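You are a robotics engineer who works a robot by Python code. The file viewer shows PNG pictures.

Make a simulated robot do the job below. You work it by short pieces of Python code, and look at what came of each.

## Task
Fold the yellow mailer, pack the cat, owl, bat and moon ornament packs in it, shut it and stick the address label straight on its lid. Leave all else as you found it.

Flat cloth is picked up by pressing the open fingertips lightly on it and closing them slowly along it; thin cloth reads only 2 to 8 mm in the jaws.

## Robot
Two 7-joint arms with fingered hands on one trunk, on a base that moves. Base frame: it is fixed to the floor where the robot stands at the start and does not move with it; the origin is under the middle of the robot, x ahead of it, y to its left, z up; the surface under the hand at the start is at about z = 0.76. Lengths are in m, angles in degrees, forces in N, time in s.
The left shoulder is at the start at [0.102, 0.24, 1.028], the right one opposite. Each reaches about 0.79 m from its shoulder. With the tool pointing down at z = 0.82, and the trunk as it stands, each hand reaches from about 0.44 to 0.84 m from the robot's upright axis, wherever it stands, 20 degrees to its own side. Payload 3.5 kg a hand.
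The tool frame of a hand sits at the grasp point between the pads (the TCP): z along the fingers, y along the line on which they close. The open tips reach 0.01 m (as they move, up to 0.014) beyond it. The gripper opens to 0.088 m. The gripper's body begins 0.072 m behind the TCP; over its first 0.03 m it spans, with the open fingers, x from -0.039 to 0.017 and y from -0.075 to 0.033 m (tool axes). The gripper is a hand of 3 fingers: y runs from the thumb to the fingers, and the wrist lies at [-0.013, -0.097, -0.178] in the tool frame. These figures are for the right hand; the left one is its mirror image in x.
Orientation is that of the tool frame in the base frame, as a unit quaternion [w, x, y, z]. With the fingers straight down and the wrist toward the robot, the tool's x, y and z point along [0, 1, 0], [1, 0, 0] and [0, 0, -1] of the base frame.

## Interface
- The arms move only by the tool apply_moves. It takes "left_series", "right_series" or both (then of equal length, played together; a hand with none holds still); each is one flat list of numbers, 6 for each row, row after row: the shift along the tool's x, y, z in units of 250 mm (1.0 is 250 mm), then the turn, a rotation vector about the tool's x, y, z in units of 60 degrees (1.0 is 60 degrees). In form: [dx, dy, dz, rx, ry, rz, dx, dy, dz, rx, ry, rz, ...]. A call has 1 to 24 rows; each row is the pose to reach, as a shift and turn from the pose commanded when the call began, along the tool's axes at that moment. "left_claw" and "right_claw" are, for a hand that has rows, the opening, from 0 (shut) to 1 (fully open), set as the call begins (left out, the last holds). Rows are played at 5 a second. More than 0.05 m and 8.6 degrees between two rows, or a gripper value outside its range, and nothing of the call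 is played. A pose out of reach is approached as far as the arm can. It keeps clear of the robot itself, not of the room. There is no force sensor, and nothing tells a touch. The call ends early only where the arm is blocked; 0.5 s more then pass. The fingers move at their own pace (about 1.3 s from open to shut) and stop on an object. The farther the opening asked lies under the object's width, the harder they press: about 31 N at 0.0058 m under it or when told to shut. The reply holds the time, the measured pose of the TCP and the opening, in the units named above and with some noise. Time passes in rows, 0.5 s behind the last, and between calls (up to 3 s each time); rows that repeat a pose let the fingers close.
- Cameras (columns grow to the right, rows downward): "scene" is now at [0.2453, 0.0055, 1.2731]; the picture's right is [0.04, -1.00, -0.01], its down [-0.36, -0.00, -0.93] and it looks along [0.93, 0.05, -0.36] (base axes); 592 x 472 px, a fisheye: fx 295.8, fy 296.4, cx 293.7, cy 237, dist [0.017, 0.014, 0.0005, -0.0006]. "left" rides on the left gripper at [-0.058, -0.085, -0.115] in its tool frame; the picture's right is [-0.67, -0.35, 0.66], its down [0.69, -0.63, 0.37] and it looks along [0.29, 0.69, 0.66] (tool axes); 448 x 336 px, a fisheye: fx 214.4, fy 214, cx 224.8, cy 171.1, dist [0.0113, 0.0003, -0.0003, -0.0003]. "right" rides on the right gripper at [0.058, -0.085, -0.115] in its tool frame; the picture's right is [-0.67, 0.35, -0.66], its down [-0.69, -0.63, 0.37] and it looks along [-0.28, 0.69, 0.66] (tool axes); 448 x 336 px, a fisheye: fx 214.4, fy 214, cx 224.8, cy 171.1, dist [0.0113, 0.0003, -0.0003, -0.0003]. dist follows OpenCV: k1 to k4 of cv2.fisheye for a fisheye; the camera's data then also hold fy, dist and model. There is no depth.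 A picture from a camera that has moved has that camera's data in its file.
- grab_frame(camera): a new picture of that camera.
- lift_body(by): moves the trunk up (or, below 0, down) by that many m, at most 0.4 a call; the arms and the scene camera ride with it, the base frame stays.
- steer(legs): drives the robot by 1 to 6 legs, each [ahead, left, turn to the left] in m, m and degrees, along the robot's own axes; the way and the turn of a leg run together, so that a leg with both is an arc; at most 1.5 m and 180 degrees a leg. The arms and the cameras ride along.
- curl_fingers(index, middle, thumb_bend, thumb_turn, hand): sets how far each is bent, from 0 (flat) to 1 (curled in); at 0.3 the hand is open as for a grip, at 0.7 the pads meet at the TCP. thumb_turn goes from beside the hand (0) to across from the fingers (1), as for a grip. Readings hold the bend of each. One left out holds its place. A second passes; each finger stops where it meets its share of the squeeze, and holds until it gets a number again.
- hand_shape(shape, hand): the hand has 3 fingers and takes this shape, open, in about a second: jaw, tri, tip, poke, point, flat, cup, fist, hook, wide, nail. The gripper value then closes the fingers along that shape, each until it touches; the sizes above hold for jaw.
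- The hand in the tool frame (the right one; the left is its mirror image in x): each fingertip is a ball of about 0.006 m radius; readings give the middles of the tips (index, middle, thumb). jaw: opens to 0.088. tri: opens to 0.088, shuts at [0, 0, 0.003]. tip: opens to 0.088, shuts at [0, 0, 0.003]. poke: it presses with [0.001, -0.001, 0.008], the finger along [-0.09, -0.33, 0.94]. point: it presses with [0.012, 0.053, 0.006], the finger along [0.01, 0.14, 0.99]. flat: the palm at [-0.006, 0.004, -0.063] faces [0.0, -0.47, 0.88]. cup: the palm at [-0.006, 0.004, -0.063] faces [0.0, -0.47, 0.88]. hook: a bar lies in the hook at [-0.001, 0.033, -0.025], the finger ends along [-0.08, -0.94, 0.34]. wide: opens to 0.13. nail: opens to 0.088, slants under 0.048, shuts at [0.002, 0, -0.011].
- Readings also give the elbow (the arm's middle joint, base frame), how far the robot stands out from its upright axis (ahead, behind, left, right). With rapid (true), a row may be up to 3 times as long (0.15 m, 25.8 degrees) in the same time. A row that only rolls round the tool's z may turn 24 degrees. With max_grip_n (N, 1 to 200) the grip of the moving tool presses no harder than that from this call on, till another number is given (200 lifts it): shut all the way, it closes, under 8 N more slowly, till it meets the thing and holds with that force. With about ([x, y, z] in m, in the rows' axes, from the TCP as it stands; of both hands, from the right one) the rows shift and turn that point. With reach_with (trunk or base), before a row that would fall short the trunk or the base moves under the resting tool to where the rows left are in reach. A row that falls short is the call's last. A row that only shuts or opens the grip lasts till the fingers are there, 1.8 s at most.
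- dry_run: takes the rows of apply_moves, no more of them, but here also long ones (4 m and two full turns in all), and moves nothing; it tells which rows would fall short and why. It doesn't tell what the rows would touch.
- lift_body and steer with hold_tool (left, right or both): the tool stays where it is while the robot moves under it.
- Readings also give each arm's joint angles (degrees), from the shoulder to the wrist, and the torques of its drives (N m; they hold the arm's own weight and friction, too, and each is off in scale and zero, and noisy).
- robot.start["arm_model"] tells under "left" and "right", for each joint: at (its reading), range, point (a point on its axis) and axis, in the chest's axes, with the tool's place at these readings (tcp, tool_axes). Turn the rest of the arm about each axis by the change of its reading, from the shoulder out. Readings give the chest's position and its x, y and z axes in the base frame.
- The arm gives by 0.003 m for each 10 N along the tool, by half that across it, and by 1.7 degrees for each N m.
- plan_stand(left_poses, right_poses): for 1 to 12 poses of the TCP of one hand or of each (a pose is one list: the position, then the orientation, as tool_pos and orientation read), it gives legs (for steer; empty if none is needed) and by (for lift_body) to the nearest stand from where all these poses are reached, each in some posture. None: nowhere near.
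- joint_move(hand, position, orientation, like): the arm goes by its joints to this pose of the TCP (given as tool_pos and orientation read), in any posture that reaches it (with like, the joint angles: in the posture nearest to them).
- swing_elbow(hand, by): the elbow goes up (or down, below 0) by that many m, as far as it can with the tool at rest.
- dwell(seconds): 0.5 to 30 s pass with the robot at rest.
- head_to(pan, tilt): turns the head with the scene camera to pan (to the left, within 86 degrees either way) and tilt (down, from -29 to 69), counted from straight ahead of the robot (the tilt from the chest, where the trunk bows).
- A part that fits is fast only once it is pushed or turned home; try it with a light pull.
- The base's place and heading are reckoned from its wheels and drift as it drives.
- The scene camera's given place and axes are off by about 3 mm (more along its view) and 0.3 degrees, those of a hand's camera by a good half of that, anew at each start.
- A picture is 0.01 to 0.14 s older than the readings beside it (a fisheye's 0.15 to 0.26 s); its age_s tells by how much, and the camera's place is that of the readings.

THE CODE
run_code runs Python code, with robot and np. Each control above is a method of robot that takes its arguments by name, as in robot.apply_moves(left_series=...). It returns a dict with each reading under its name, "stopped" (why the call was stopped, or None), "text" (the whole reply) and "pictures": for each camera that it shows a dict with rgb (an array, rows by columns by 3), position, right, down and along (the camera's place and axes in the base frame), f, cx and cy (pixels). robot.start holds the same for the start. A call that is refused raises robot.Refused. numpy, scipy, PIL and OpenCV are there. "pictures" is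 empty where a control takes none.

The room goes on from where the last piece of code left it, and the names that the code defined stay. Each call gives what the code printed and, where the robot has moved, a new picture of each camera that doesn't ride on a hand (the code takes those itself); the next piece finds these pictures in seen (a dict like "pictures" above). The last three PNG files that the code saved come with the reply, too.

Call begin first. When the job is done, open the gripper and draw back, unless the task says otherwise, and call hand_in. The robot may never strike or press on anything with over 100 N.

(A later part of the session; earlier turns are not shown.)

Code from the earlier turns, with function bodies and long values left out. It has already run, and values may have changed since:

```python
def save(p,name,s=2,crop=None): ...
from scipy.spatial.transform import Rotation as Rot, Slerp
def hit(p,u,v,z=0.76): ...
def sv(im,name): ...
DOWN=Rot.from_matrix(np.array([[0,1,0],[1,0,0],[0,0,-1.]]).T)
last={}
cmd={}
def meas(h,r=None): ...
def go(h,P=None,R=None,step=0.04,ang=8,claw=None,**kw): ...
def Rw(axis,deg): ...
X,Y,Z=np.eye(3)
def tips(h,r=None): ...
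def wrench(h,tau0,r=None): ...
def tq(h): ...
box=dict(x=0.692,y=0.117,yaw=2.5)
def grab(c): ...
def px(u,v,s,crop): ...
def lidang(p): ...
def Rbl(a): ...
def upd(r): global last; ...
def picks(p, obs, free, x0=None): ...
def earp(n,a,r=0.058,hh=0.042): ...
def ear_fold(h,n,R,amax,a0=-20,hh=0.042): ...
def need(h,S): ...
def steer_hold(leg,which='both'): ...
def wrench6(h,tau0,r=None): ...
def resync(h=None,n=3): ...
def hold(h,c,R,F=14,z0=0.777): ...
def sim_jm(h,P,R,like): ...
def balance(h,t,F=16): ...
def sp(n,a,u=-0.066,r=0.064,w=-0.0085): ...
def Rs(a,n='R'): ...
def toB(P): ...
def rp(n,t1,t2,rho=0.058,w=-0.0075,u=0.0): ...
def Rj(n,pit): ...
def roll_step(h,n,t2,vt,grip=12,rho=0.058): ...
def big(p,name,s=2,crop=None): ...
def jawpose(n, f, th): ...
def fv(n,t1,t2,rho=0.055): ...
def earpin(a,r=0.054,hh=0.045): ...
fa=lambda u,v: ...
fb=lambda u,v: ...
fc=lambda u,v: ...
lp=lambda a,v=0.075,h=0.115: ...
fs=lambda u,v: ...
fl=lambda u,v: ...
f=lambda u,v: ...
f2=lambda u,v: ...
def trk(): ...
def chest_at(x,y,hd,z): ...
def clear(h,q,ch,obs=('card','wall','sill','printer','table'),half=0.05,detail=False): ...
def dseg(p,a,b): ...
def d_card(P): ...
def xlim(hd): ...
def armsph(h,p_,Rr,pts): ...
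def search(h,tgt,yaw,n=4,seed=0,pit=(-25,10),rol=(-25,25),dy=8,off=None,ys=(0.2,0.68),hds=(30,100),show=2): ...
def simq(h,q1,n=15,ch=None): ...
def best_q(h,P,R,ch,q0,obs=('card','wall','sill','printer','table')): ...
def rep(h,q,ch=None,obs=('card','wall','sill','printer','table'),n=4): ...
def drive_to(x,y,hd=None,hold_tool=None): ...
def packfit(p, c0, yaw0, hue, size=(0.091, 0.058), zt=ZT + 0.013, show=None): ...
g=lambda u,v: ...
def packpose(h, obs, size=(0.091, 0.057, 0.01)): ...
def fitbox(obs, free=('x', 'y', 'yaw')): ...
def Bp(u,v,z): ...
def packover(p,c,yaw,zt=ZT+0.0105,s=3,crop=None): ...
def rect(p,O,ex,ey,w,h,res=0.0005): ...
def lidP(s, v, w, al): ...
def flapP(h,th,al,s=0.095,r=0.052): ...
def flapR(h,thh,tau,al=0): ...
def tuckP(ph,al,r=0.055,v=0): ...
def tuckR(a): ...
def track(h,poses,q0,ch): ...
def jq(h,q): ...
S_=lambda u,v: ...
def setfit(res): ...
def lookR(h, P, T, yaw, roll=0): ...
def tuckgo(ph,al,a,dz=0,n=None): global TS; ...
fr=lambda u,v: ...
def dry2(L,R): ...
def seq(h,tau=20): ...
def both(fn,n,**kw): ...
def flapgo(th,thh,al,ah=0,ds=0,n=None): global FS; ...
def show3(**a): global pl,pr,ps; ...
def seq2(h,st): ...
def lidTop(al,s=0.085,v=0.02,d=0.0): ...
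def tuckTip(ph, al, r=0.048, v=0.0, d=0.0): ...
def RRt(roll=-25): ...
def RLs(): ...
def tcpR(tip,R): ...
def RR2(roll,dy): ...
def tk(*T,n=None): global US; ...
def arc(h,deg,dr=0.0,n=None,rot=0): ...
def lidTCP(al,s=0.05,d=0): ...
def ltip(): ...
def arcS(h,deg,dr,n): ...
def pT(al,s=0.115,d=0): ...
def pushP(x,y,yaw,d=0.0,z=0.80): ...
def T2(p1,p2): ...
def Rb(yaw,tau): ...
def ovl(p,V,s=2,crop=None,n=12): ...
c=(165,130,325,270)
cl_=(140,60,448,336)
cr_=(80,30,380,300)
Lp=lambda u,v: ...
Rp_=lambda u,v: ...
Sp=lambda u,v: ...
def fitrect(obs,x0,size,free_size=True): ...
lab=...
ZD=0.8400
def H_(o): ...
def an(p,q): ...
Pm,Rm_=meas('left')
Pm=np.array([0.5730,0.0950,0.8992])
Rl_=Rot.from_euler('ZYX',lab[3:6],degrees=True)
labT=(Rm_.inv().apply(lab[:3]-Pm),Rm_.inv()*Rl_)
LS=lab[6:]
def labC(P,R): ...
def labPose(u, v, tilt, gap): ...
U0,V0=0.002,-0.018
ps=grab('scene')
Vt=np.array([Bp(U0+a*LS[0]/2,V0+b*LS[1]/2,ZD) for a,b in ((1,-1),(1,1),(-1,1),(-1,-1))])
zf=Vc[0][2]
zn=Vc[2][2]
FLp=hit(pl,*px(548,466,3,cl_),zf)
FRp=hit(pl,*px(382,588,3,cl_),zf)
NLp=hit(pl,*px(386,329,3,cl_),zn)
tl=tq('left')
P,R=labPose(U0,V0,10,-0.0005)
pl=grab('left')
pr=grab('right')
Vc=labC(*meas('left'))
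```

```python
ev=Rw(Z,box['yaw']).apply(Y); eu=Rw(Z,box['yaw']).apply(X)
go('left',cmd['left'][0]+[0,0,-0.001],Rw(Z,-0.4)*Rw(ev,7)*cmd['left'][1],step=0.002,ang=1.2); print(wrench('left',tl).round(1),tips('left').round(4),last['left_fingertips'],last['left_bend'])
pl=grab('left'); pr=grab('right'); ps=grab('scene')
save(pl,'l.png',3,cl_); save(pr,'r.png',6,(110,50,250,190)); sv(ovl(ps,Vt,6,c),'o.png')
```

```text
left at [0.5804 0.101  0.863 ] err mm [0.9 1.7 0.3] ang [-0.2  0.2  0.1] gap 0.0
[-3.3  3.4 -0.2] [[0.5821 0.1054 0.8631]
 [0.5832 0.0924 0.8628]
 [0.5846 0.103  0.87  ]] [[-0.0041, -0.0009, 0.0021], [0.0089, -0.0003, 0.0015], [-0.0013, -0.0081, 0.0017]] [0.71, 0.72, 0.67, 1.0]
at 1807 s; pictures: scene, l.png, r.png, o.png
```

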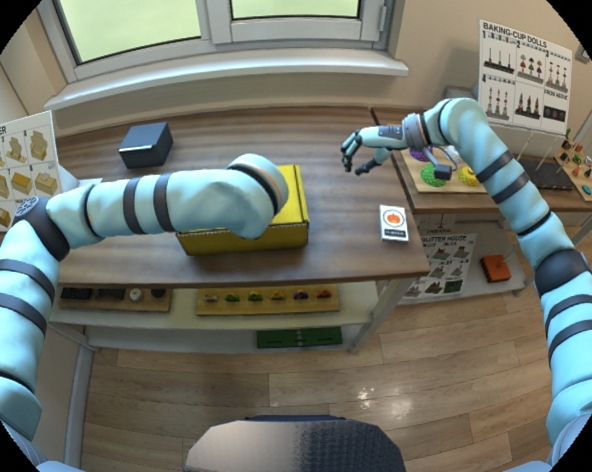

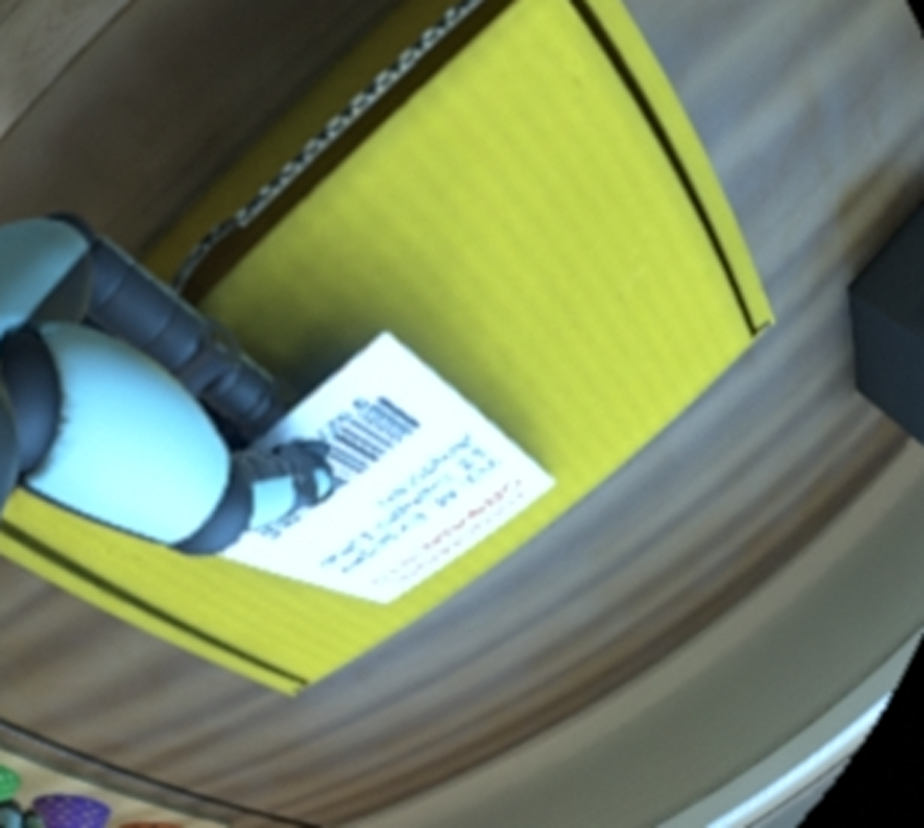

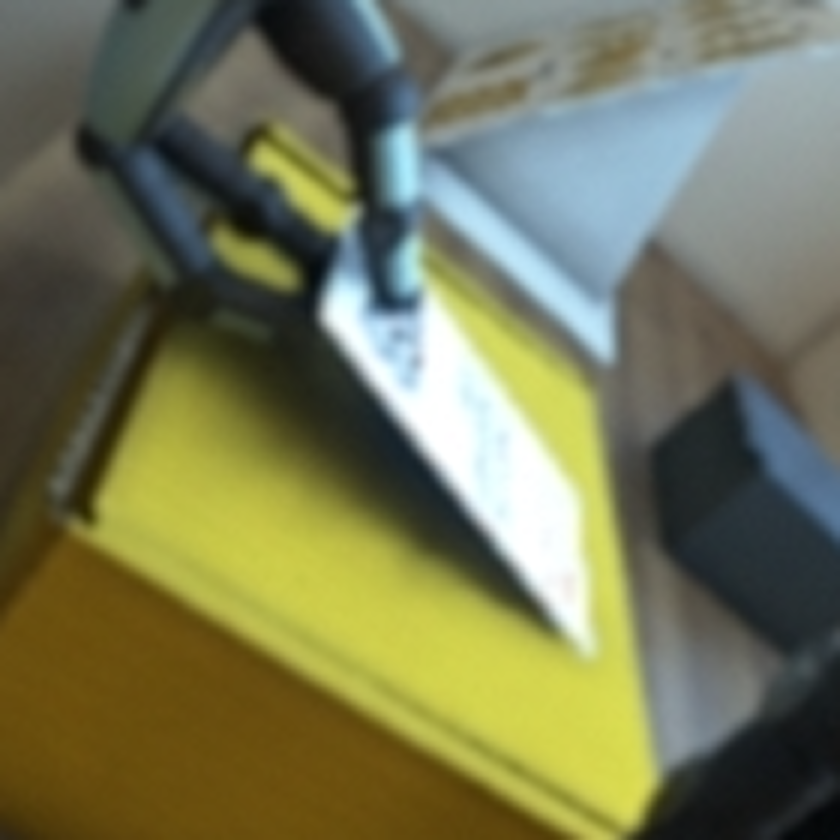

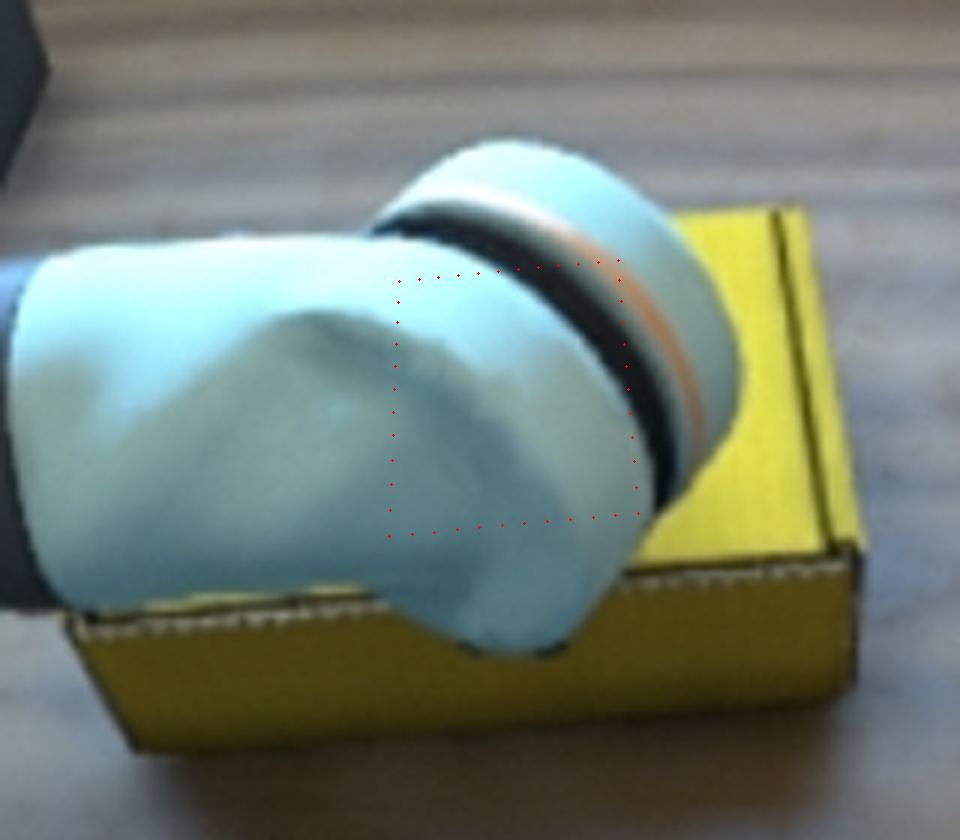

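```python
A_,B_l=H_(Lp(384,603)),H_(Lp(554,483)); C_,D_=H_(Lp(310,685)),H_(Lp(757,336))
print('label far',an(A_,B_l)-90,'lid back',an(C_,D_)-90,toB(A_),toB(B_l),toB(C_),toB(D_))
if abs(an(A_,B_l)-an(C_,D_))<2:
    r=upd(robot.curl_fingers(thumb_bend=0.55,hand='left')); print(r['stopped'],r['left_bend'],r['left_fingertips'],tips('left').round(4))
    pl=grab('left'); pr=grab('right'); save(pl,'l.png',3,cl_); save(pr,'r.png',6,(110,50,250,190))
```

```text
label far 3.8299999999999983 lid back 6.060000000000002 [ 0.05577688 -0.05474337  0.0788    ] [0.05924589 0.01969616 0.0788    ] [ 0.07513698 -0.109617    0.0788    ] [0.07683782 0.10966437 0.0788    ]
at 1807 s; pictures: none, as the robot has not moved
```

```python
def lidview(p,res=0.0003,z=None):
    return rect(p,Bp(0.095,0.135,z or ZD),-ev,-eu,0.27,0.19,res)
pics=[grab('left') for i in range(3)]
ims=[lidview(q_).astype(float) for q_ in pics]; im=np.mean(ims,0)
def edge_far(im,res=0.0003):
    B=im[...,2]; out=[]; out2=[]
    for j in range(400,620,6):
        col=B[:,j-2:j+3].mean(1); hi=col[190:230].mean(); lo=col[80:100].mean(); i=100+np.argmax(col[100:220]>(hi+lo)/2); out.append((j,i))
    Yl=(im[...,0]+im[...,1])/2-im[...,2]
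    for j in range(110,790,10):
        col=Yl[:,j-2:j+3].mean(1); hi=col[80:95].mean(); lo=col[10:30].mean(); i=30+np.argmax(col[30:100]>(hi+lo)/2); out2.append((j,i))
    return [np.polyfit(*np.array(o).T,1) for o in (out,out2)]
f1,f2_=edge_far(im); print('label far edge slope',np.degrees(np.arctan(f1[0])),'lid back slope',np.degrees(np.arctan(f2_[0])))
sv(im.astype(np.uint8),'l.png')
```

```text
label far edge slope 2.484247593499889 lid back slope 0.6414532208512774
at 1807 s; pictures: l.png
```

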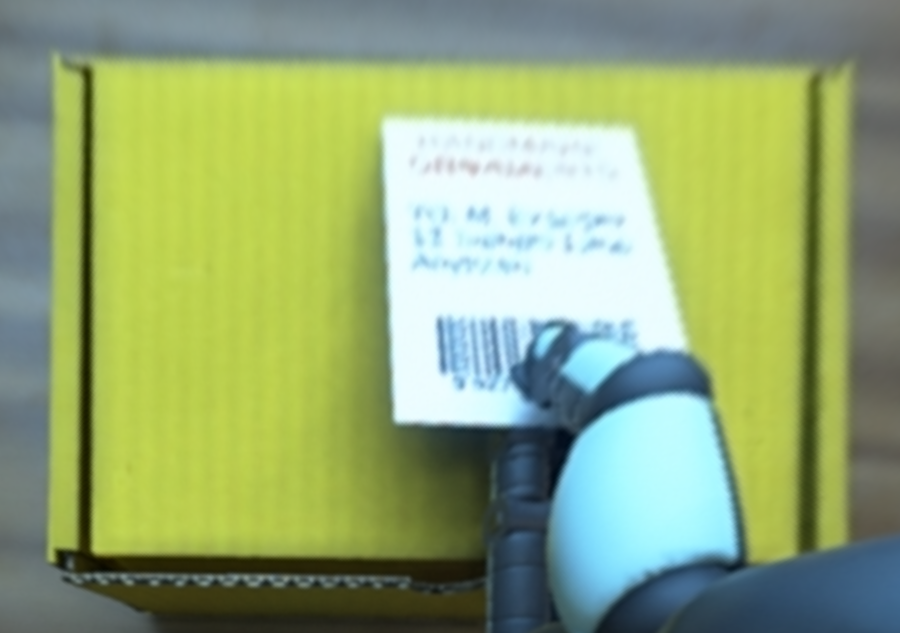

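```python
piv=Bp(0.057,-0.018,ZD); P,R=cmd['left']; Q=Rw(Z,1.4)
go('left',piv+Q.apply(P-piv)+[0,0,-0.001],Q*R,step=0.001,ang=0.4)
im=np.mean([lidview(grab('left')).astype(float) for i in range(3)],0); f1,f2_=edge_far(im); d=np.degrees(np.arctan(f1[0])-np.arctan(f2_[0])); print('diff',d); sv(im.astype(np.uint8),'o.png')
if abs(d)<1.5:
    r=upd(robot.curl_fingers(thumb_bend=0.55,hand='left')); print(r['stopped'],r['left_bend'],r['left_fingertips'],tips('left').round(4))
    pl=grab('left'); pr=grab('right'); sv(lidview(pl),'l.png'); save(pr,'r.png',6,(110,50,250,190))
```

```text
left at [0.5794 0.0981 0.8629] err mm [-0.4  1.1  1.2] ang [-0.2  0.1 -0.2] gap 0.0
diff -0.4678219414329372
None [0.72, 0.73, 0.6, 1.0] [[-0.005, -0.0055, 0.0013], [0.0089, -0.0003, 0.0015], [0.0, -0.0233, 0.0018]] [[0.5817 0.1037 0.8677]
 [0.5824 0.0897 0.8628]
 [0.5892 0.1    0.8841]]
at 1809 s; pictures: scene, o.png, l.png, r.png
```

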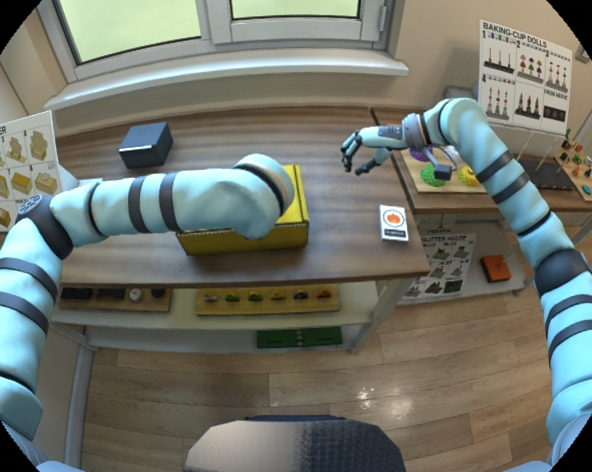

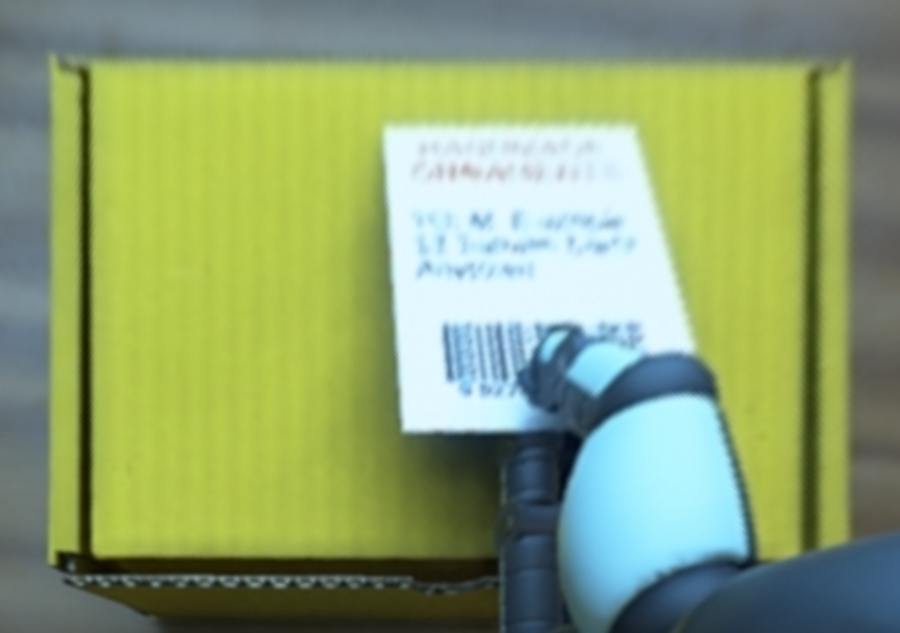

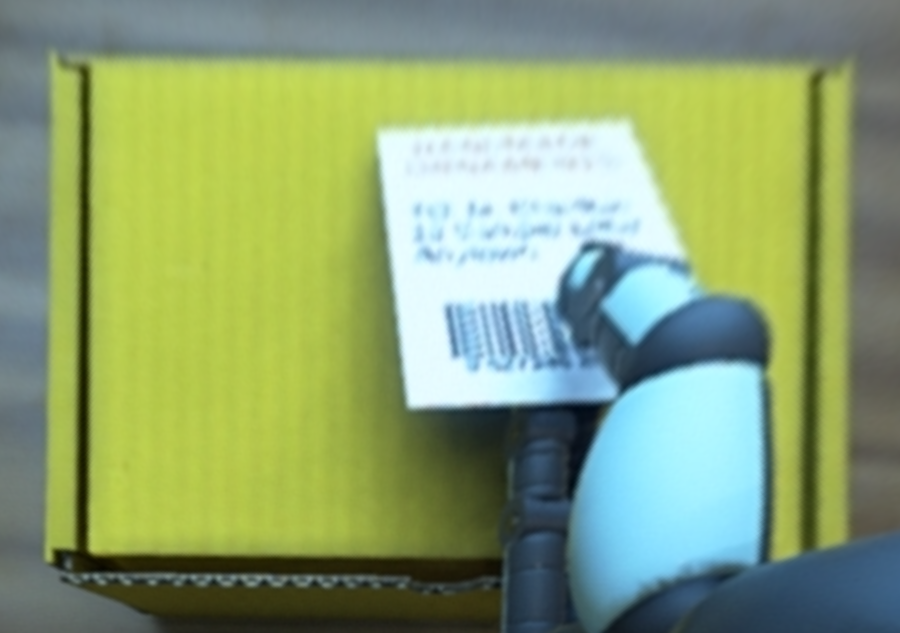

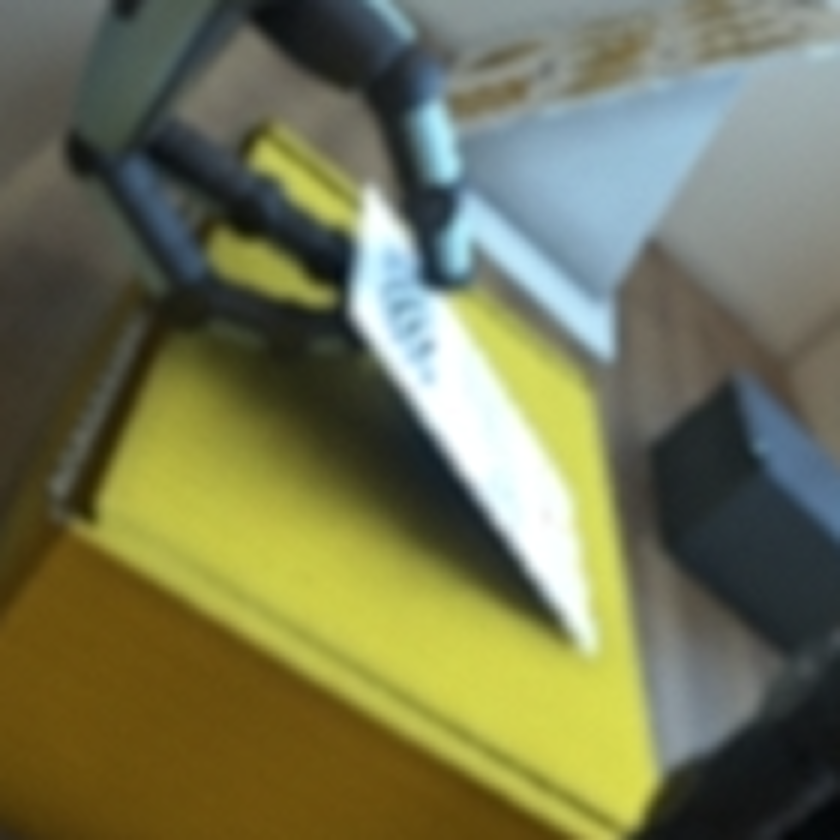

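```python
def labstate(name=None):
    im=np.mean([lidview(grab('left')).astype(float) for i in range(2)],0); f1,f2_=edge_far(im); d=np.degrees(np.arctan(f1[0])-np.arctan(f2_[0]))
    print('angle diff (cw +)',round(d,2),'margin mm',round((np.polyval(f1,510)-np.polyval(f2_,510))*0.3,1))
    if name: sv(im.astype(np.uint8),name)
labstate()
go('left',cmd['left'][0]+0.0025*ev+[0,0,-0.002],step=0.001); labstate('o.png'); print(wrench('left',tl).round(1))
go('left',cmd['left'][0]-0.004*eu,step=0.002); labstate('l.png')
pr=grab('right'); save(pr,'r.png',6,(110,50,250,190))
```

```text
angle diff (cw +) -2.81 margin mm 17.7
left at [0.5801 0.0999 0.8609] err mm [0.6 0.5 1.2] ang [-0.3  0.2  0.1] gap 0.0025
angle diff (cw +) -1.41 margin mm 17.5
[-0.1 -1.3  2.1]
left at [0.5755 0.0992 0.8596] err mm [-0.   0.2 -0.1] ang [-0.2  0.3 -0.2] gap 0.0033
angle diff (cw +) -1.1 margin mm 18.0
at 1811 s; pictures: scene, o.png, l.png, r.png
```

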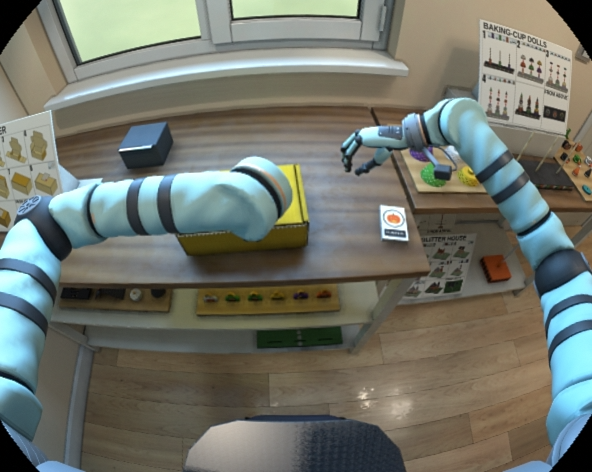

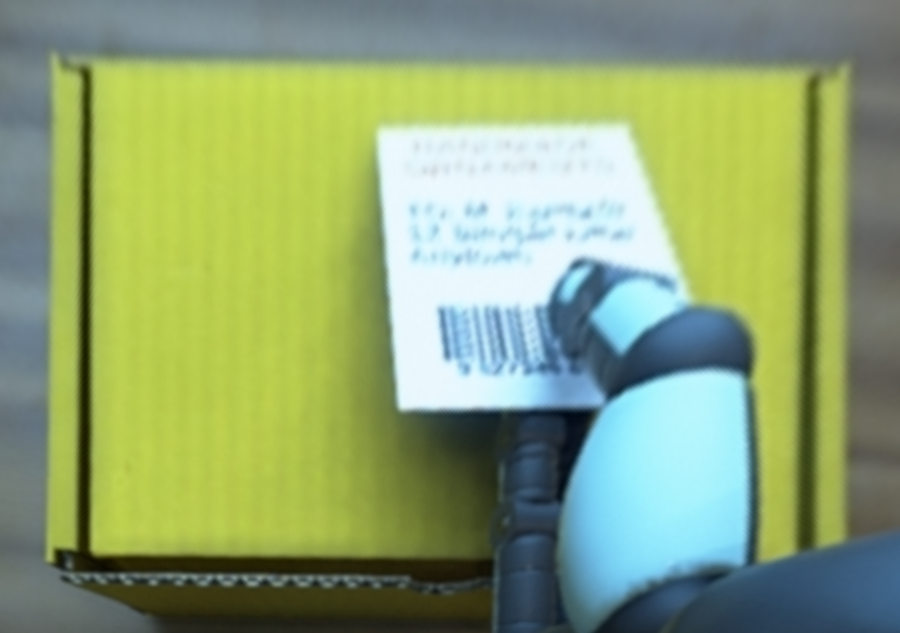

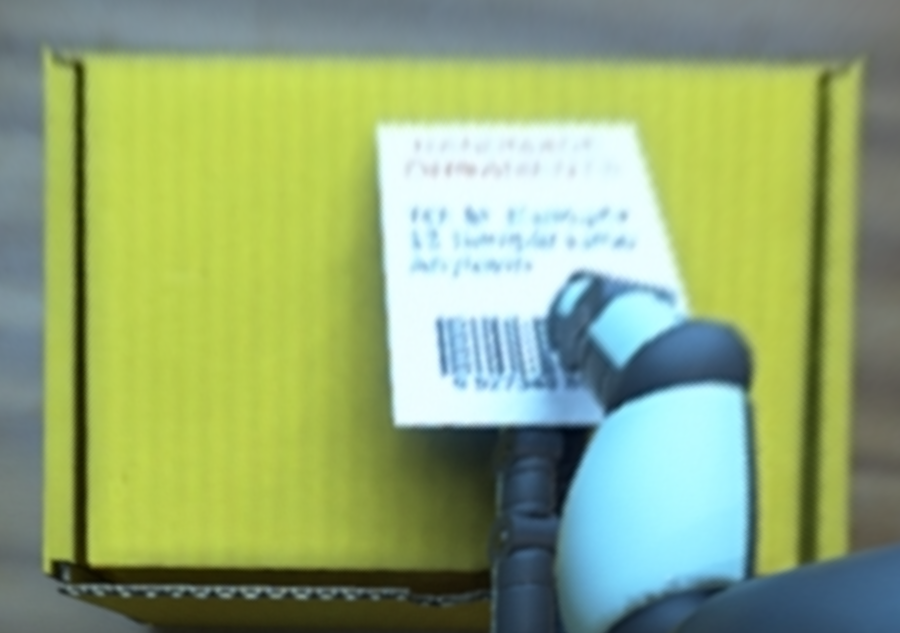

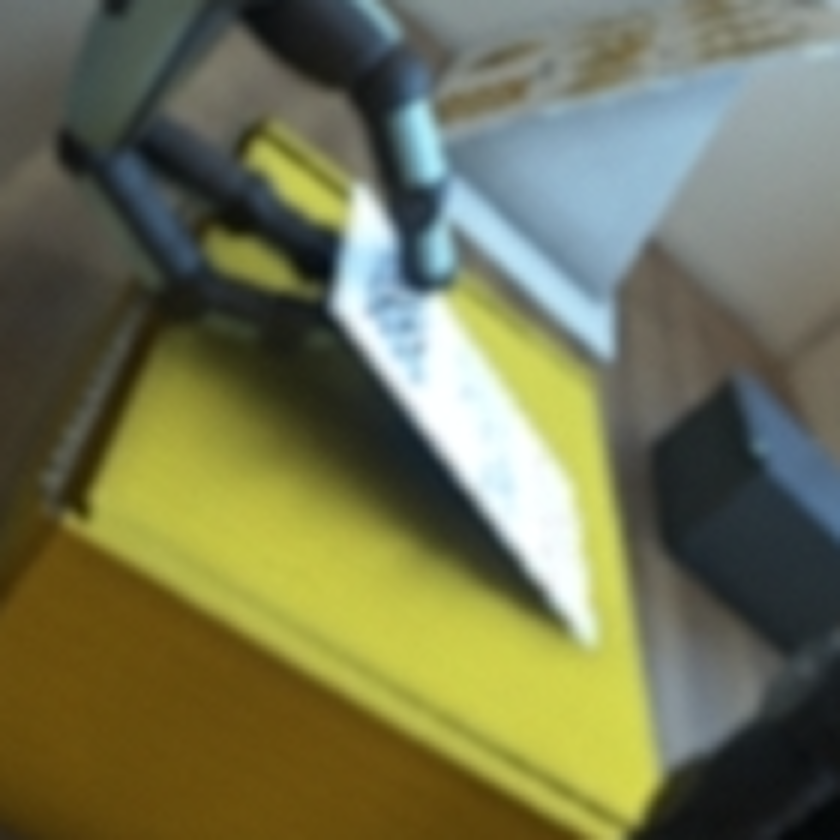

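```python
go('left',cmd['left'][0]+[0,0,0.004],step=0.002); labstate('o.png')
go('left',cmd['left'][0]-0.004*eu+0.0005*ev,step=0.002); labstate('l.png')
pr=grab('right'); save(pr,'r.png',6,(110,50,250,190))
```

```text
left at [0.5755 0.0995 0.865 ] err mm [-0.   0.5  1.3] ang [-0.1  0.3 -0.1] gap 0.0045
angle diff (cw +) -0.44 margin mm 18.1
left at [0.5723 0.0998 0.8642] err mm [0.8 0.8 0.5] ang [-0.1  0.3 -0. ] gap 0.0062
angle diff (cw +) -0.37 margin mm 18.9
at 1812 s; pictures: scene, o.png, l.png, r.png
```

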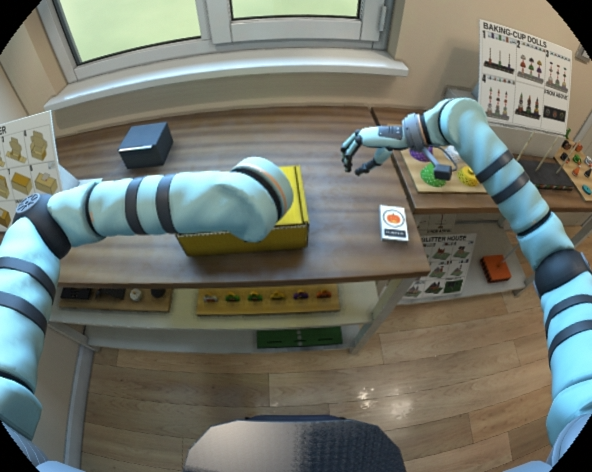

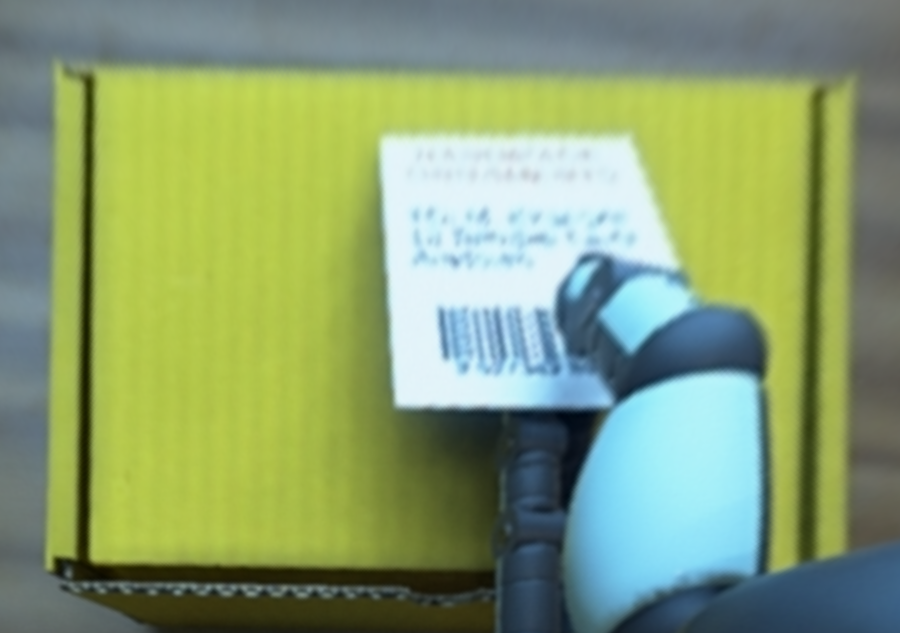

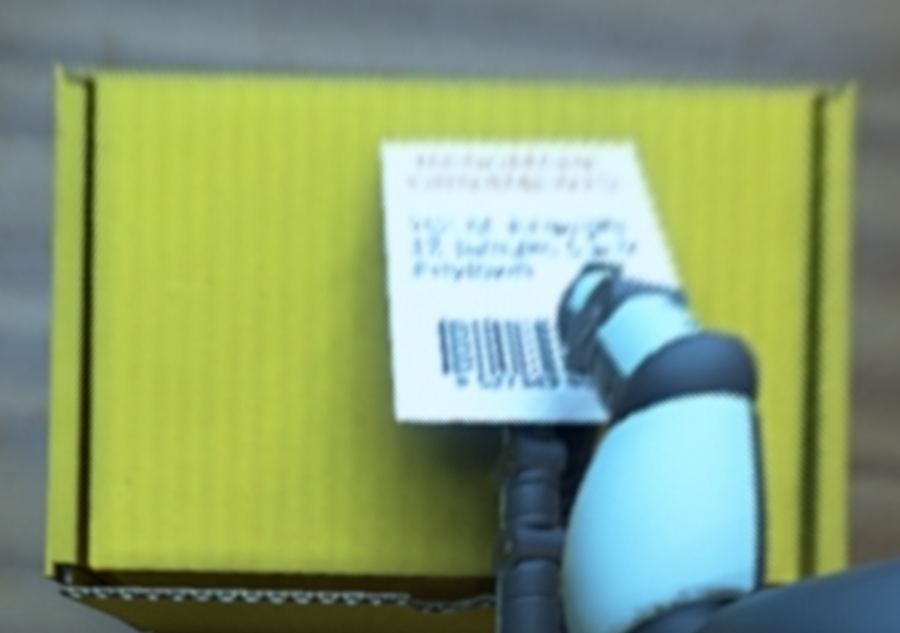

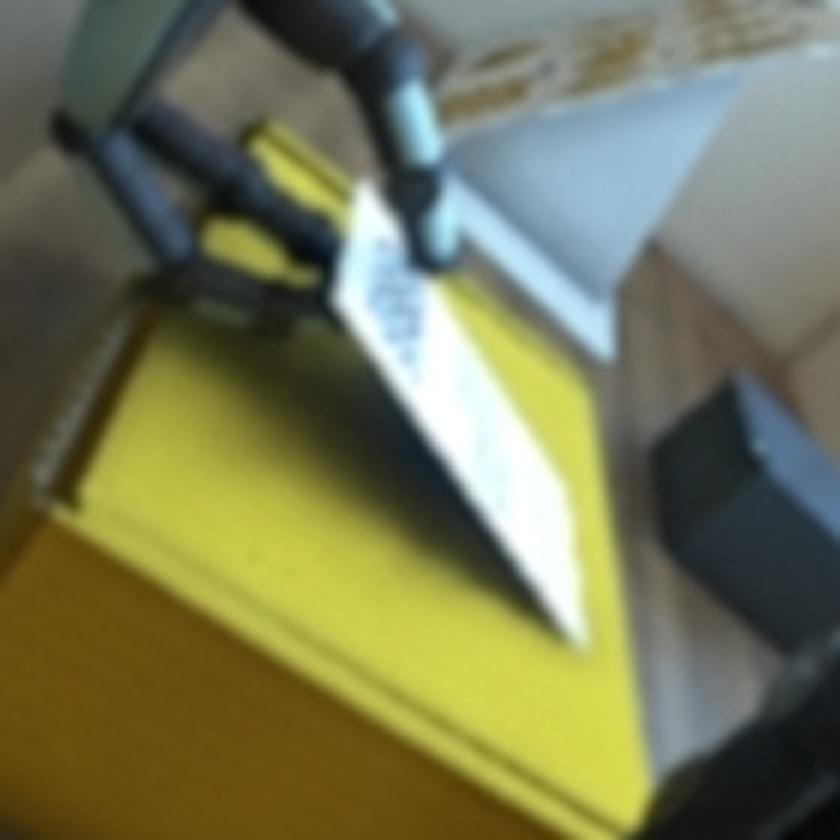

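```python
print(last['left_fingertips'],last['left_bend'])
go('left',cmd['left'][0]+[0,0,0.003],step=0.002); print(last['left_fingertips'],last['left_bend'])
go('left',cmd['left'][0]-0.005*eu,step=0.002); labstate('l.png'); print(last['left_fingertips'],last['left_bend'])
pr=grab('right'); save(pr,'r.png',6,(110,50,250,190))
```

```text
[[-0.0042, -0.0025, 0.0021], [0.0079, 0.0001, 0.0018], [0.0012, -0.0243, 0.0023]] [0.72, 0.72, 0.6, 1.0]
left at [0.5707 0.0988 0.8662] err mm [-0.8 -0.2 -0.5] ang [-0.1  0.3 -0. ] gap 0.0064
[[-0.0042, -0.0025, 0.0021], [0.0079, 0.0001, 0.0018], [0.0012, -0.0243, 0.0023]] [0.72, 0.72, 0.6, 1.0]
left at [0.5664 0.0986 0.8668] err mm [-0.1  0.1  0.1] ang [-0.1  0.2 -0.2] gap 0.0064
angle diff (cw +) -0.07 margin mm 18.2
[[-0.0042, -0.0025, 0.0021], [0.0079, 0.0001, 0.0018], [0.0012, -0.0243, 0.0023]] [0.72, 0.72, 0.6, 1.0]
at 1814 s; pictures: scene, l.png, r.png
```

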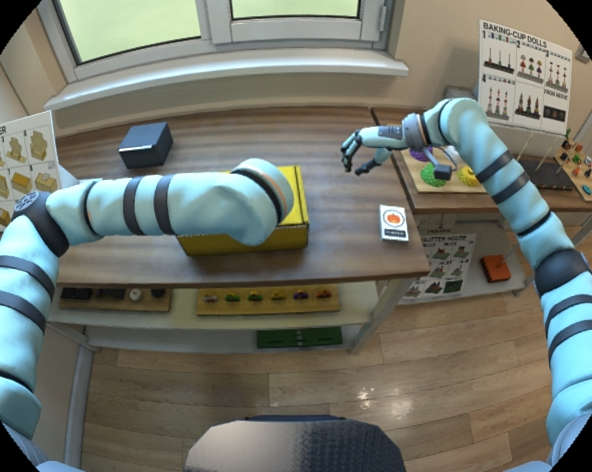

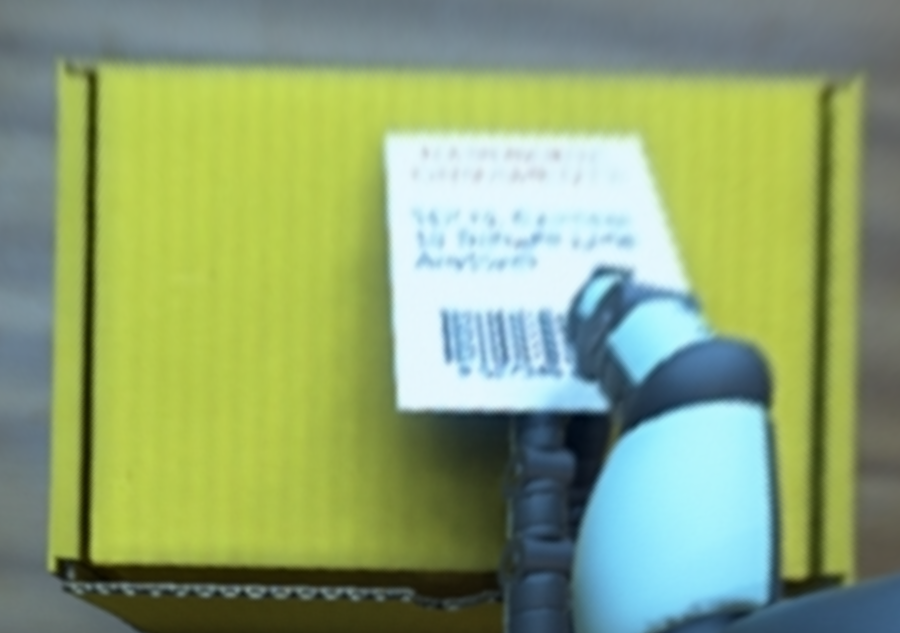

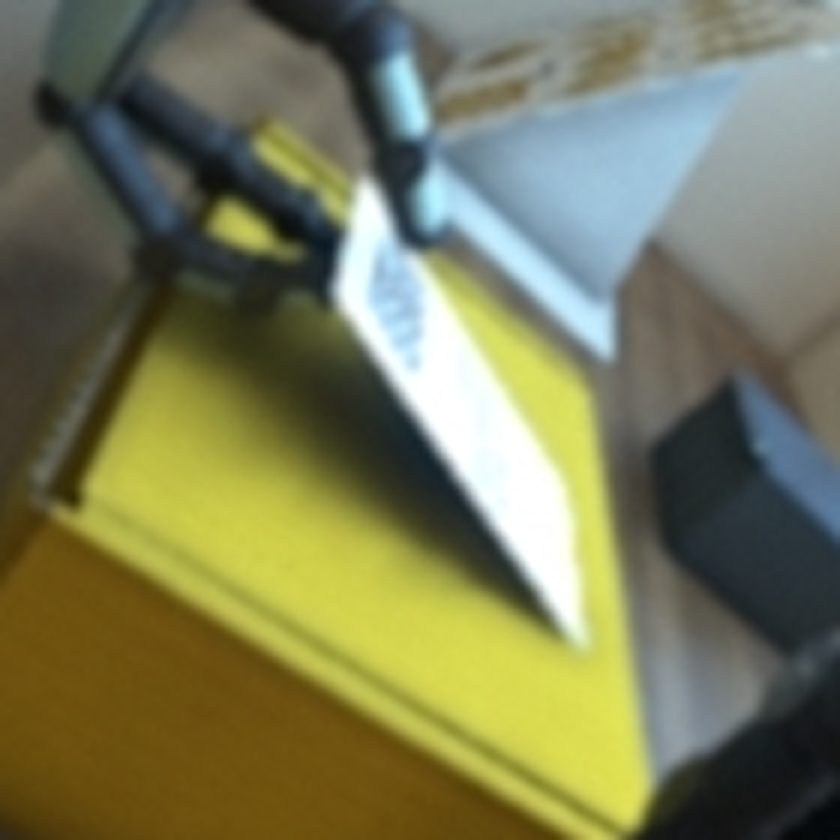

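```python
go('left',cmd['left'][0]-0.007*eu+[0,0,-0.002],step=0.002,verbose=False)
go('left',cmd['left'][0]-0.014*eu+[0,0,-0.001],step=0.002)
upd(robot.dwell(seconds=1)); labstate('l.png')
pr=grab('right'); save(pr,'r.png',6,(110,50,250,190))
```

```text
left at [0.5461 0.0961 0.8646] err mm [0.4 0.  0.9] ang [-0.1  0.  -0.1] gap 0.0064
angle diff (cw +) -0.91 margin mm 15.3
at 1818 s; pictures: scene, l.png, r.png
```

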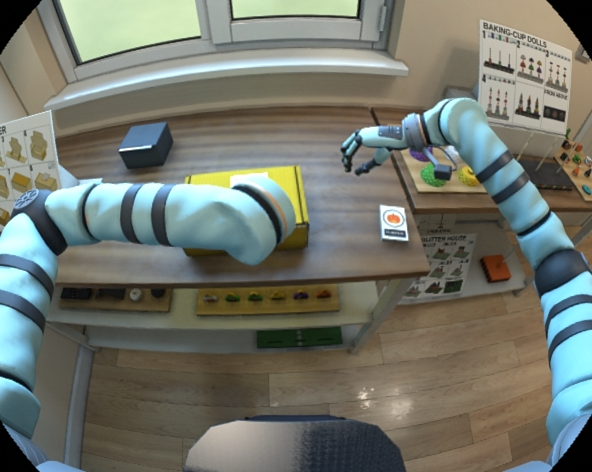

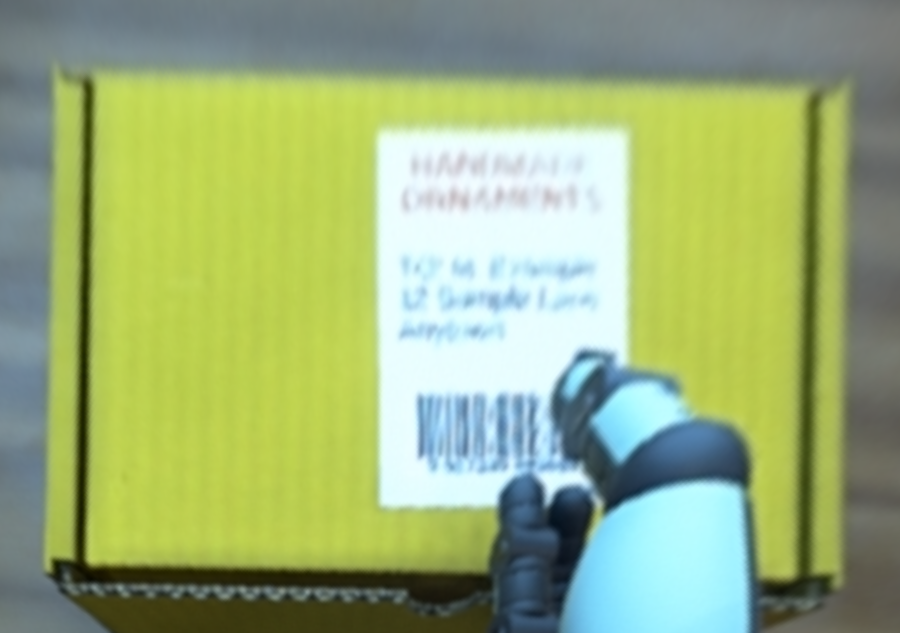

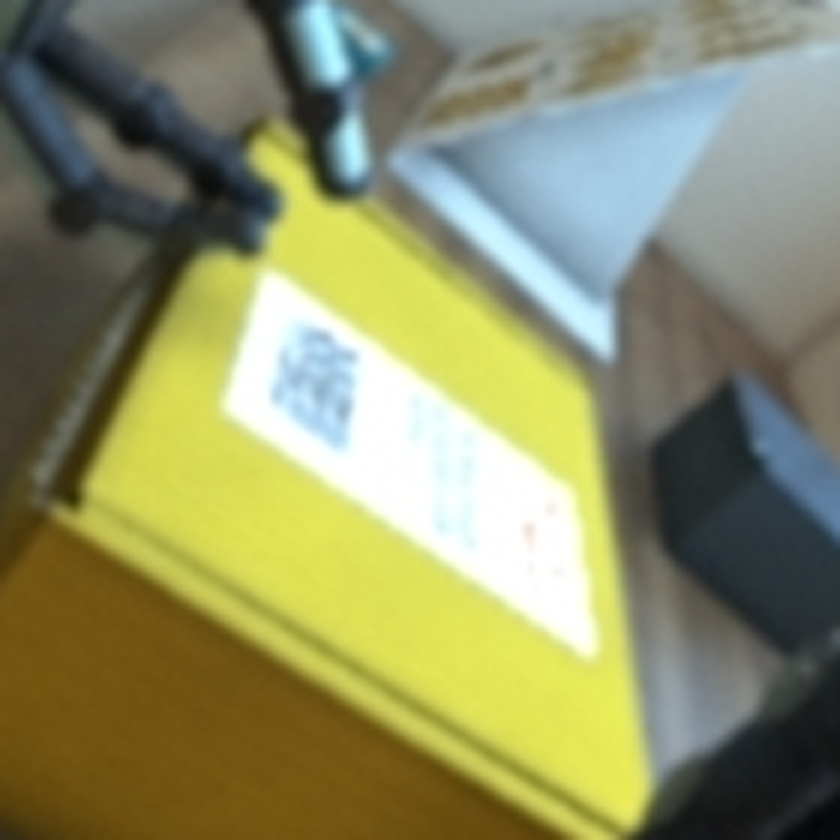

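```python
go('left',cmd['left'][0]+[0,0,0.05],step=0.015,verbose=False)
go('left',[0.60,0.30,0.95],Rb(-10,25),step=0.03,claw=0.6,max_grip_n=200); print(last['left_joint angles'])
Rq=Rw(Z,68)*Rw(Y,-6)*DOWN
PTS=[(0,-0.016),(0.043,-0.016),(0.043,0.009),(0.043,-0.041),(0.0,0.009),(0.0,-0.041),(-0.044,0.009),(-0.044,-0.016),(-0.044,-0.041)]
need('right',[(Bp(u,v,z),Rq) for u,v in PTS[:4] for z in (0.87,0.842)])
go('right',Bp(0,-0.016,0.89),Rq,step=0.03,claw=0.0,max_grip_n=200)
def press(u,v,Fm=10):
    go('right',Bp(u,v,0.862),Rq,step=0.02,verbose=False); go('right',Bp(u,v,0.853),Rq,step=0.005,verbose=False); t=tq('right')
    for i in range(7):
        go('right',cmd['right'][0]-[0,0,0.002],verbose=False); F=wrench('right',t)
        if F[2]>Fm: break
    upd(robot.dwell(seconds=1)); F=wrench('right',t); print((u,v),'cmd z',cmd['right'][0][2].round(4),'z',meas('right')[0][2].round(4),'F',F.round(1))
    go('right',Bp(u,v,0.862),Rq,step=0.005,verbose=False)
press(*PTS[0]); press(*PTS[1])
pr=grab('right'); save(pr,'r.png',2)
```

```text
left at [0.5983 0.2988 0.9486] err mm [-1.7 -1.2 -1.4] ang [-0.1  0.   0. ] gap 0.053
[66.8, 78.6, -36.7, 117.1, 104.2, -97.2, -107.2]
right at [0.6185 0.106  0.8856] err mm [-1.3 -0.1 -4.4] ang [-0.2 -0.2  0.3] gap 0.0001
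(0, -0.016) cmd z 0.845 z 0.8472 F [ 0.7 -0.9 12.4]
(0.043, -0.016) cmd z 0.845 z 0.8472 F [ 1.6  0.1 13.5]
at 1837 s; pictures: scene, r.png
```

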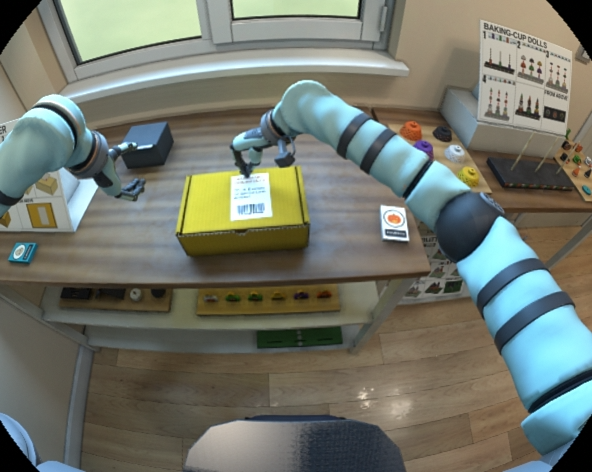

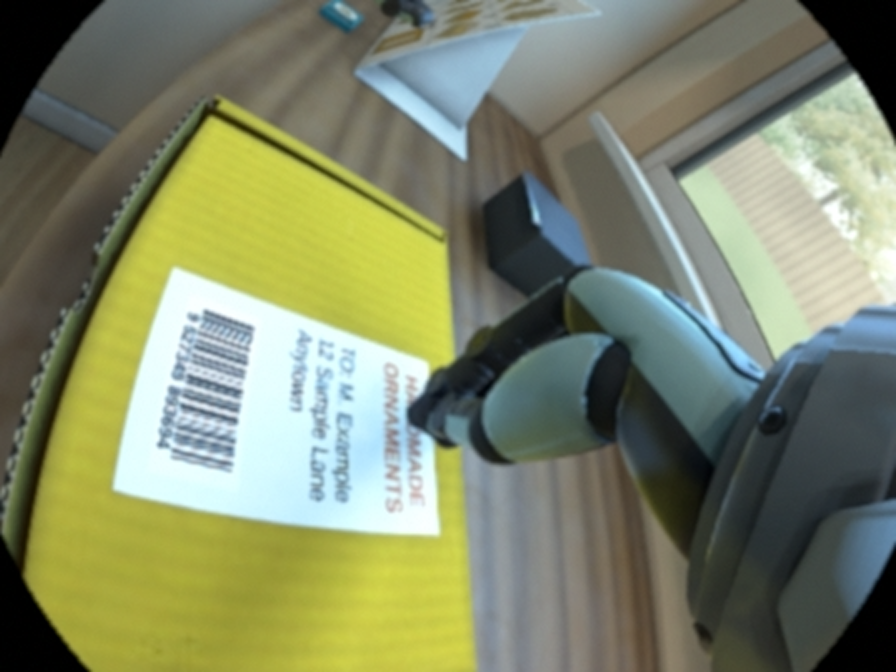

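```python
for pt in PTS[2:]: press(*pt,Fm=9)
go('right',Bp(0.0,-0.03,0.93),Rq,step=0.03)
pr=grab('right'); save(pr,'r.png',2); sv(lidview(pr),'l.png')
```

```text
(0.043, 0.009) cmd z 0.845 z 0.8493 F [-2.8  0.5 12.5]
(0.043, -0.041) cmd z 0.845 z 0.8494 F [ 1.5 -1.7 14.1]
(0.0, 0.009) cmd z 0.847 z 0.8476 F [-0.5 -1.2  8.7]
(0.0, -0.041) cmd z 0.845 z 0.8467 F [ 2.5  1.4 10.3]
(-0.044, 0.009) cmd z 0.845 z 0.8463 F [-1.6  0.2  9.4]
(-0.044, -0.016) cmd z 0.845 z 0.8458 F [-0.6 -2.  10.4]
(-0.044, -0.041) cmd z 0.843 z 0.8462 F [ 5.4  1.8 13.2]
right at [0.6194 0.0951 0.9253] err mm [-2.   2.9 -4.7] ang [-0.1 -0.2  0.3] gap 0.0001
at 1884 s; pictures: scene, r.png, l.png
```

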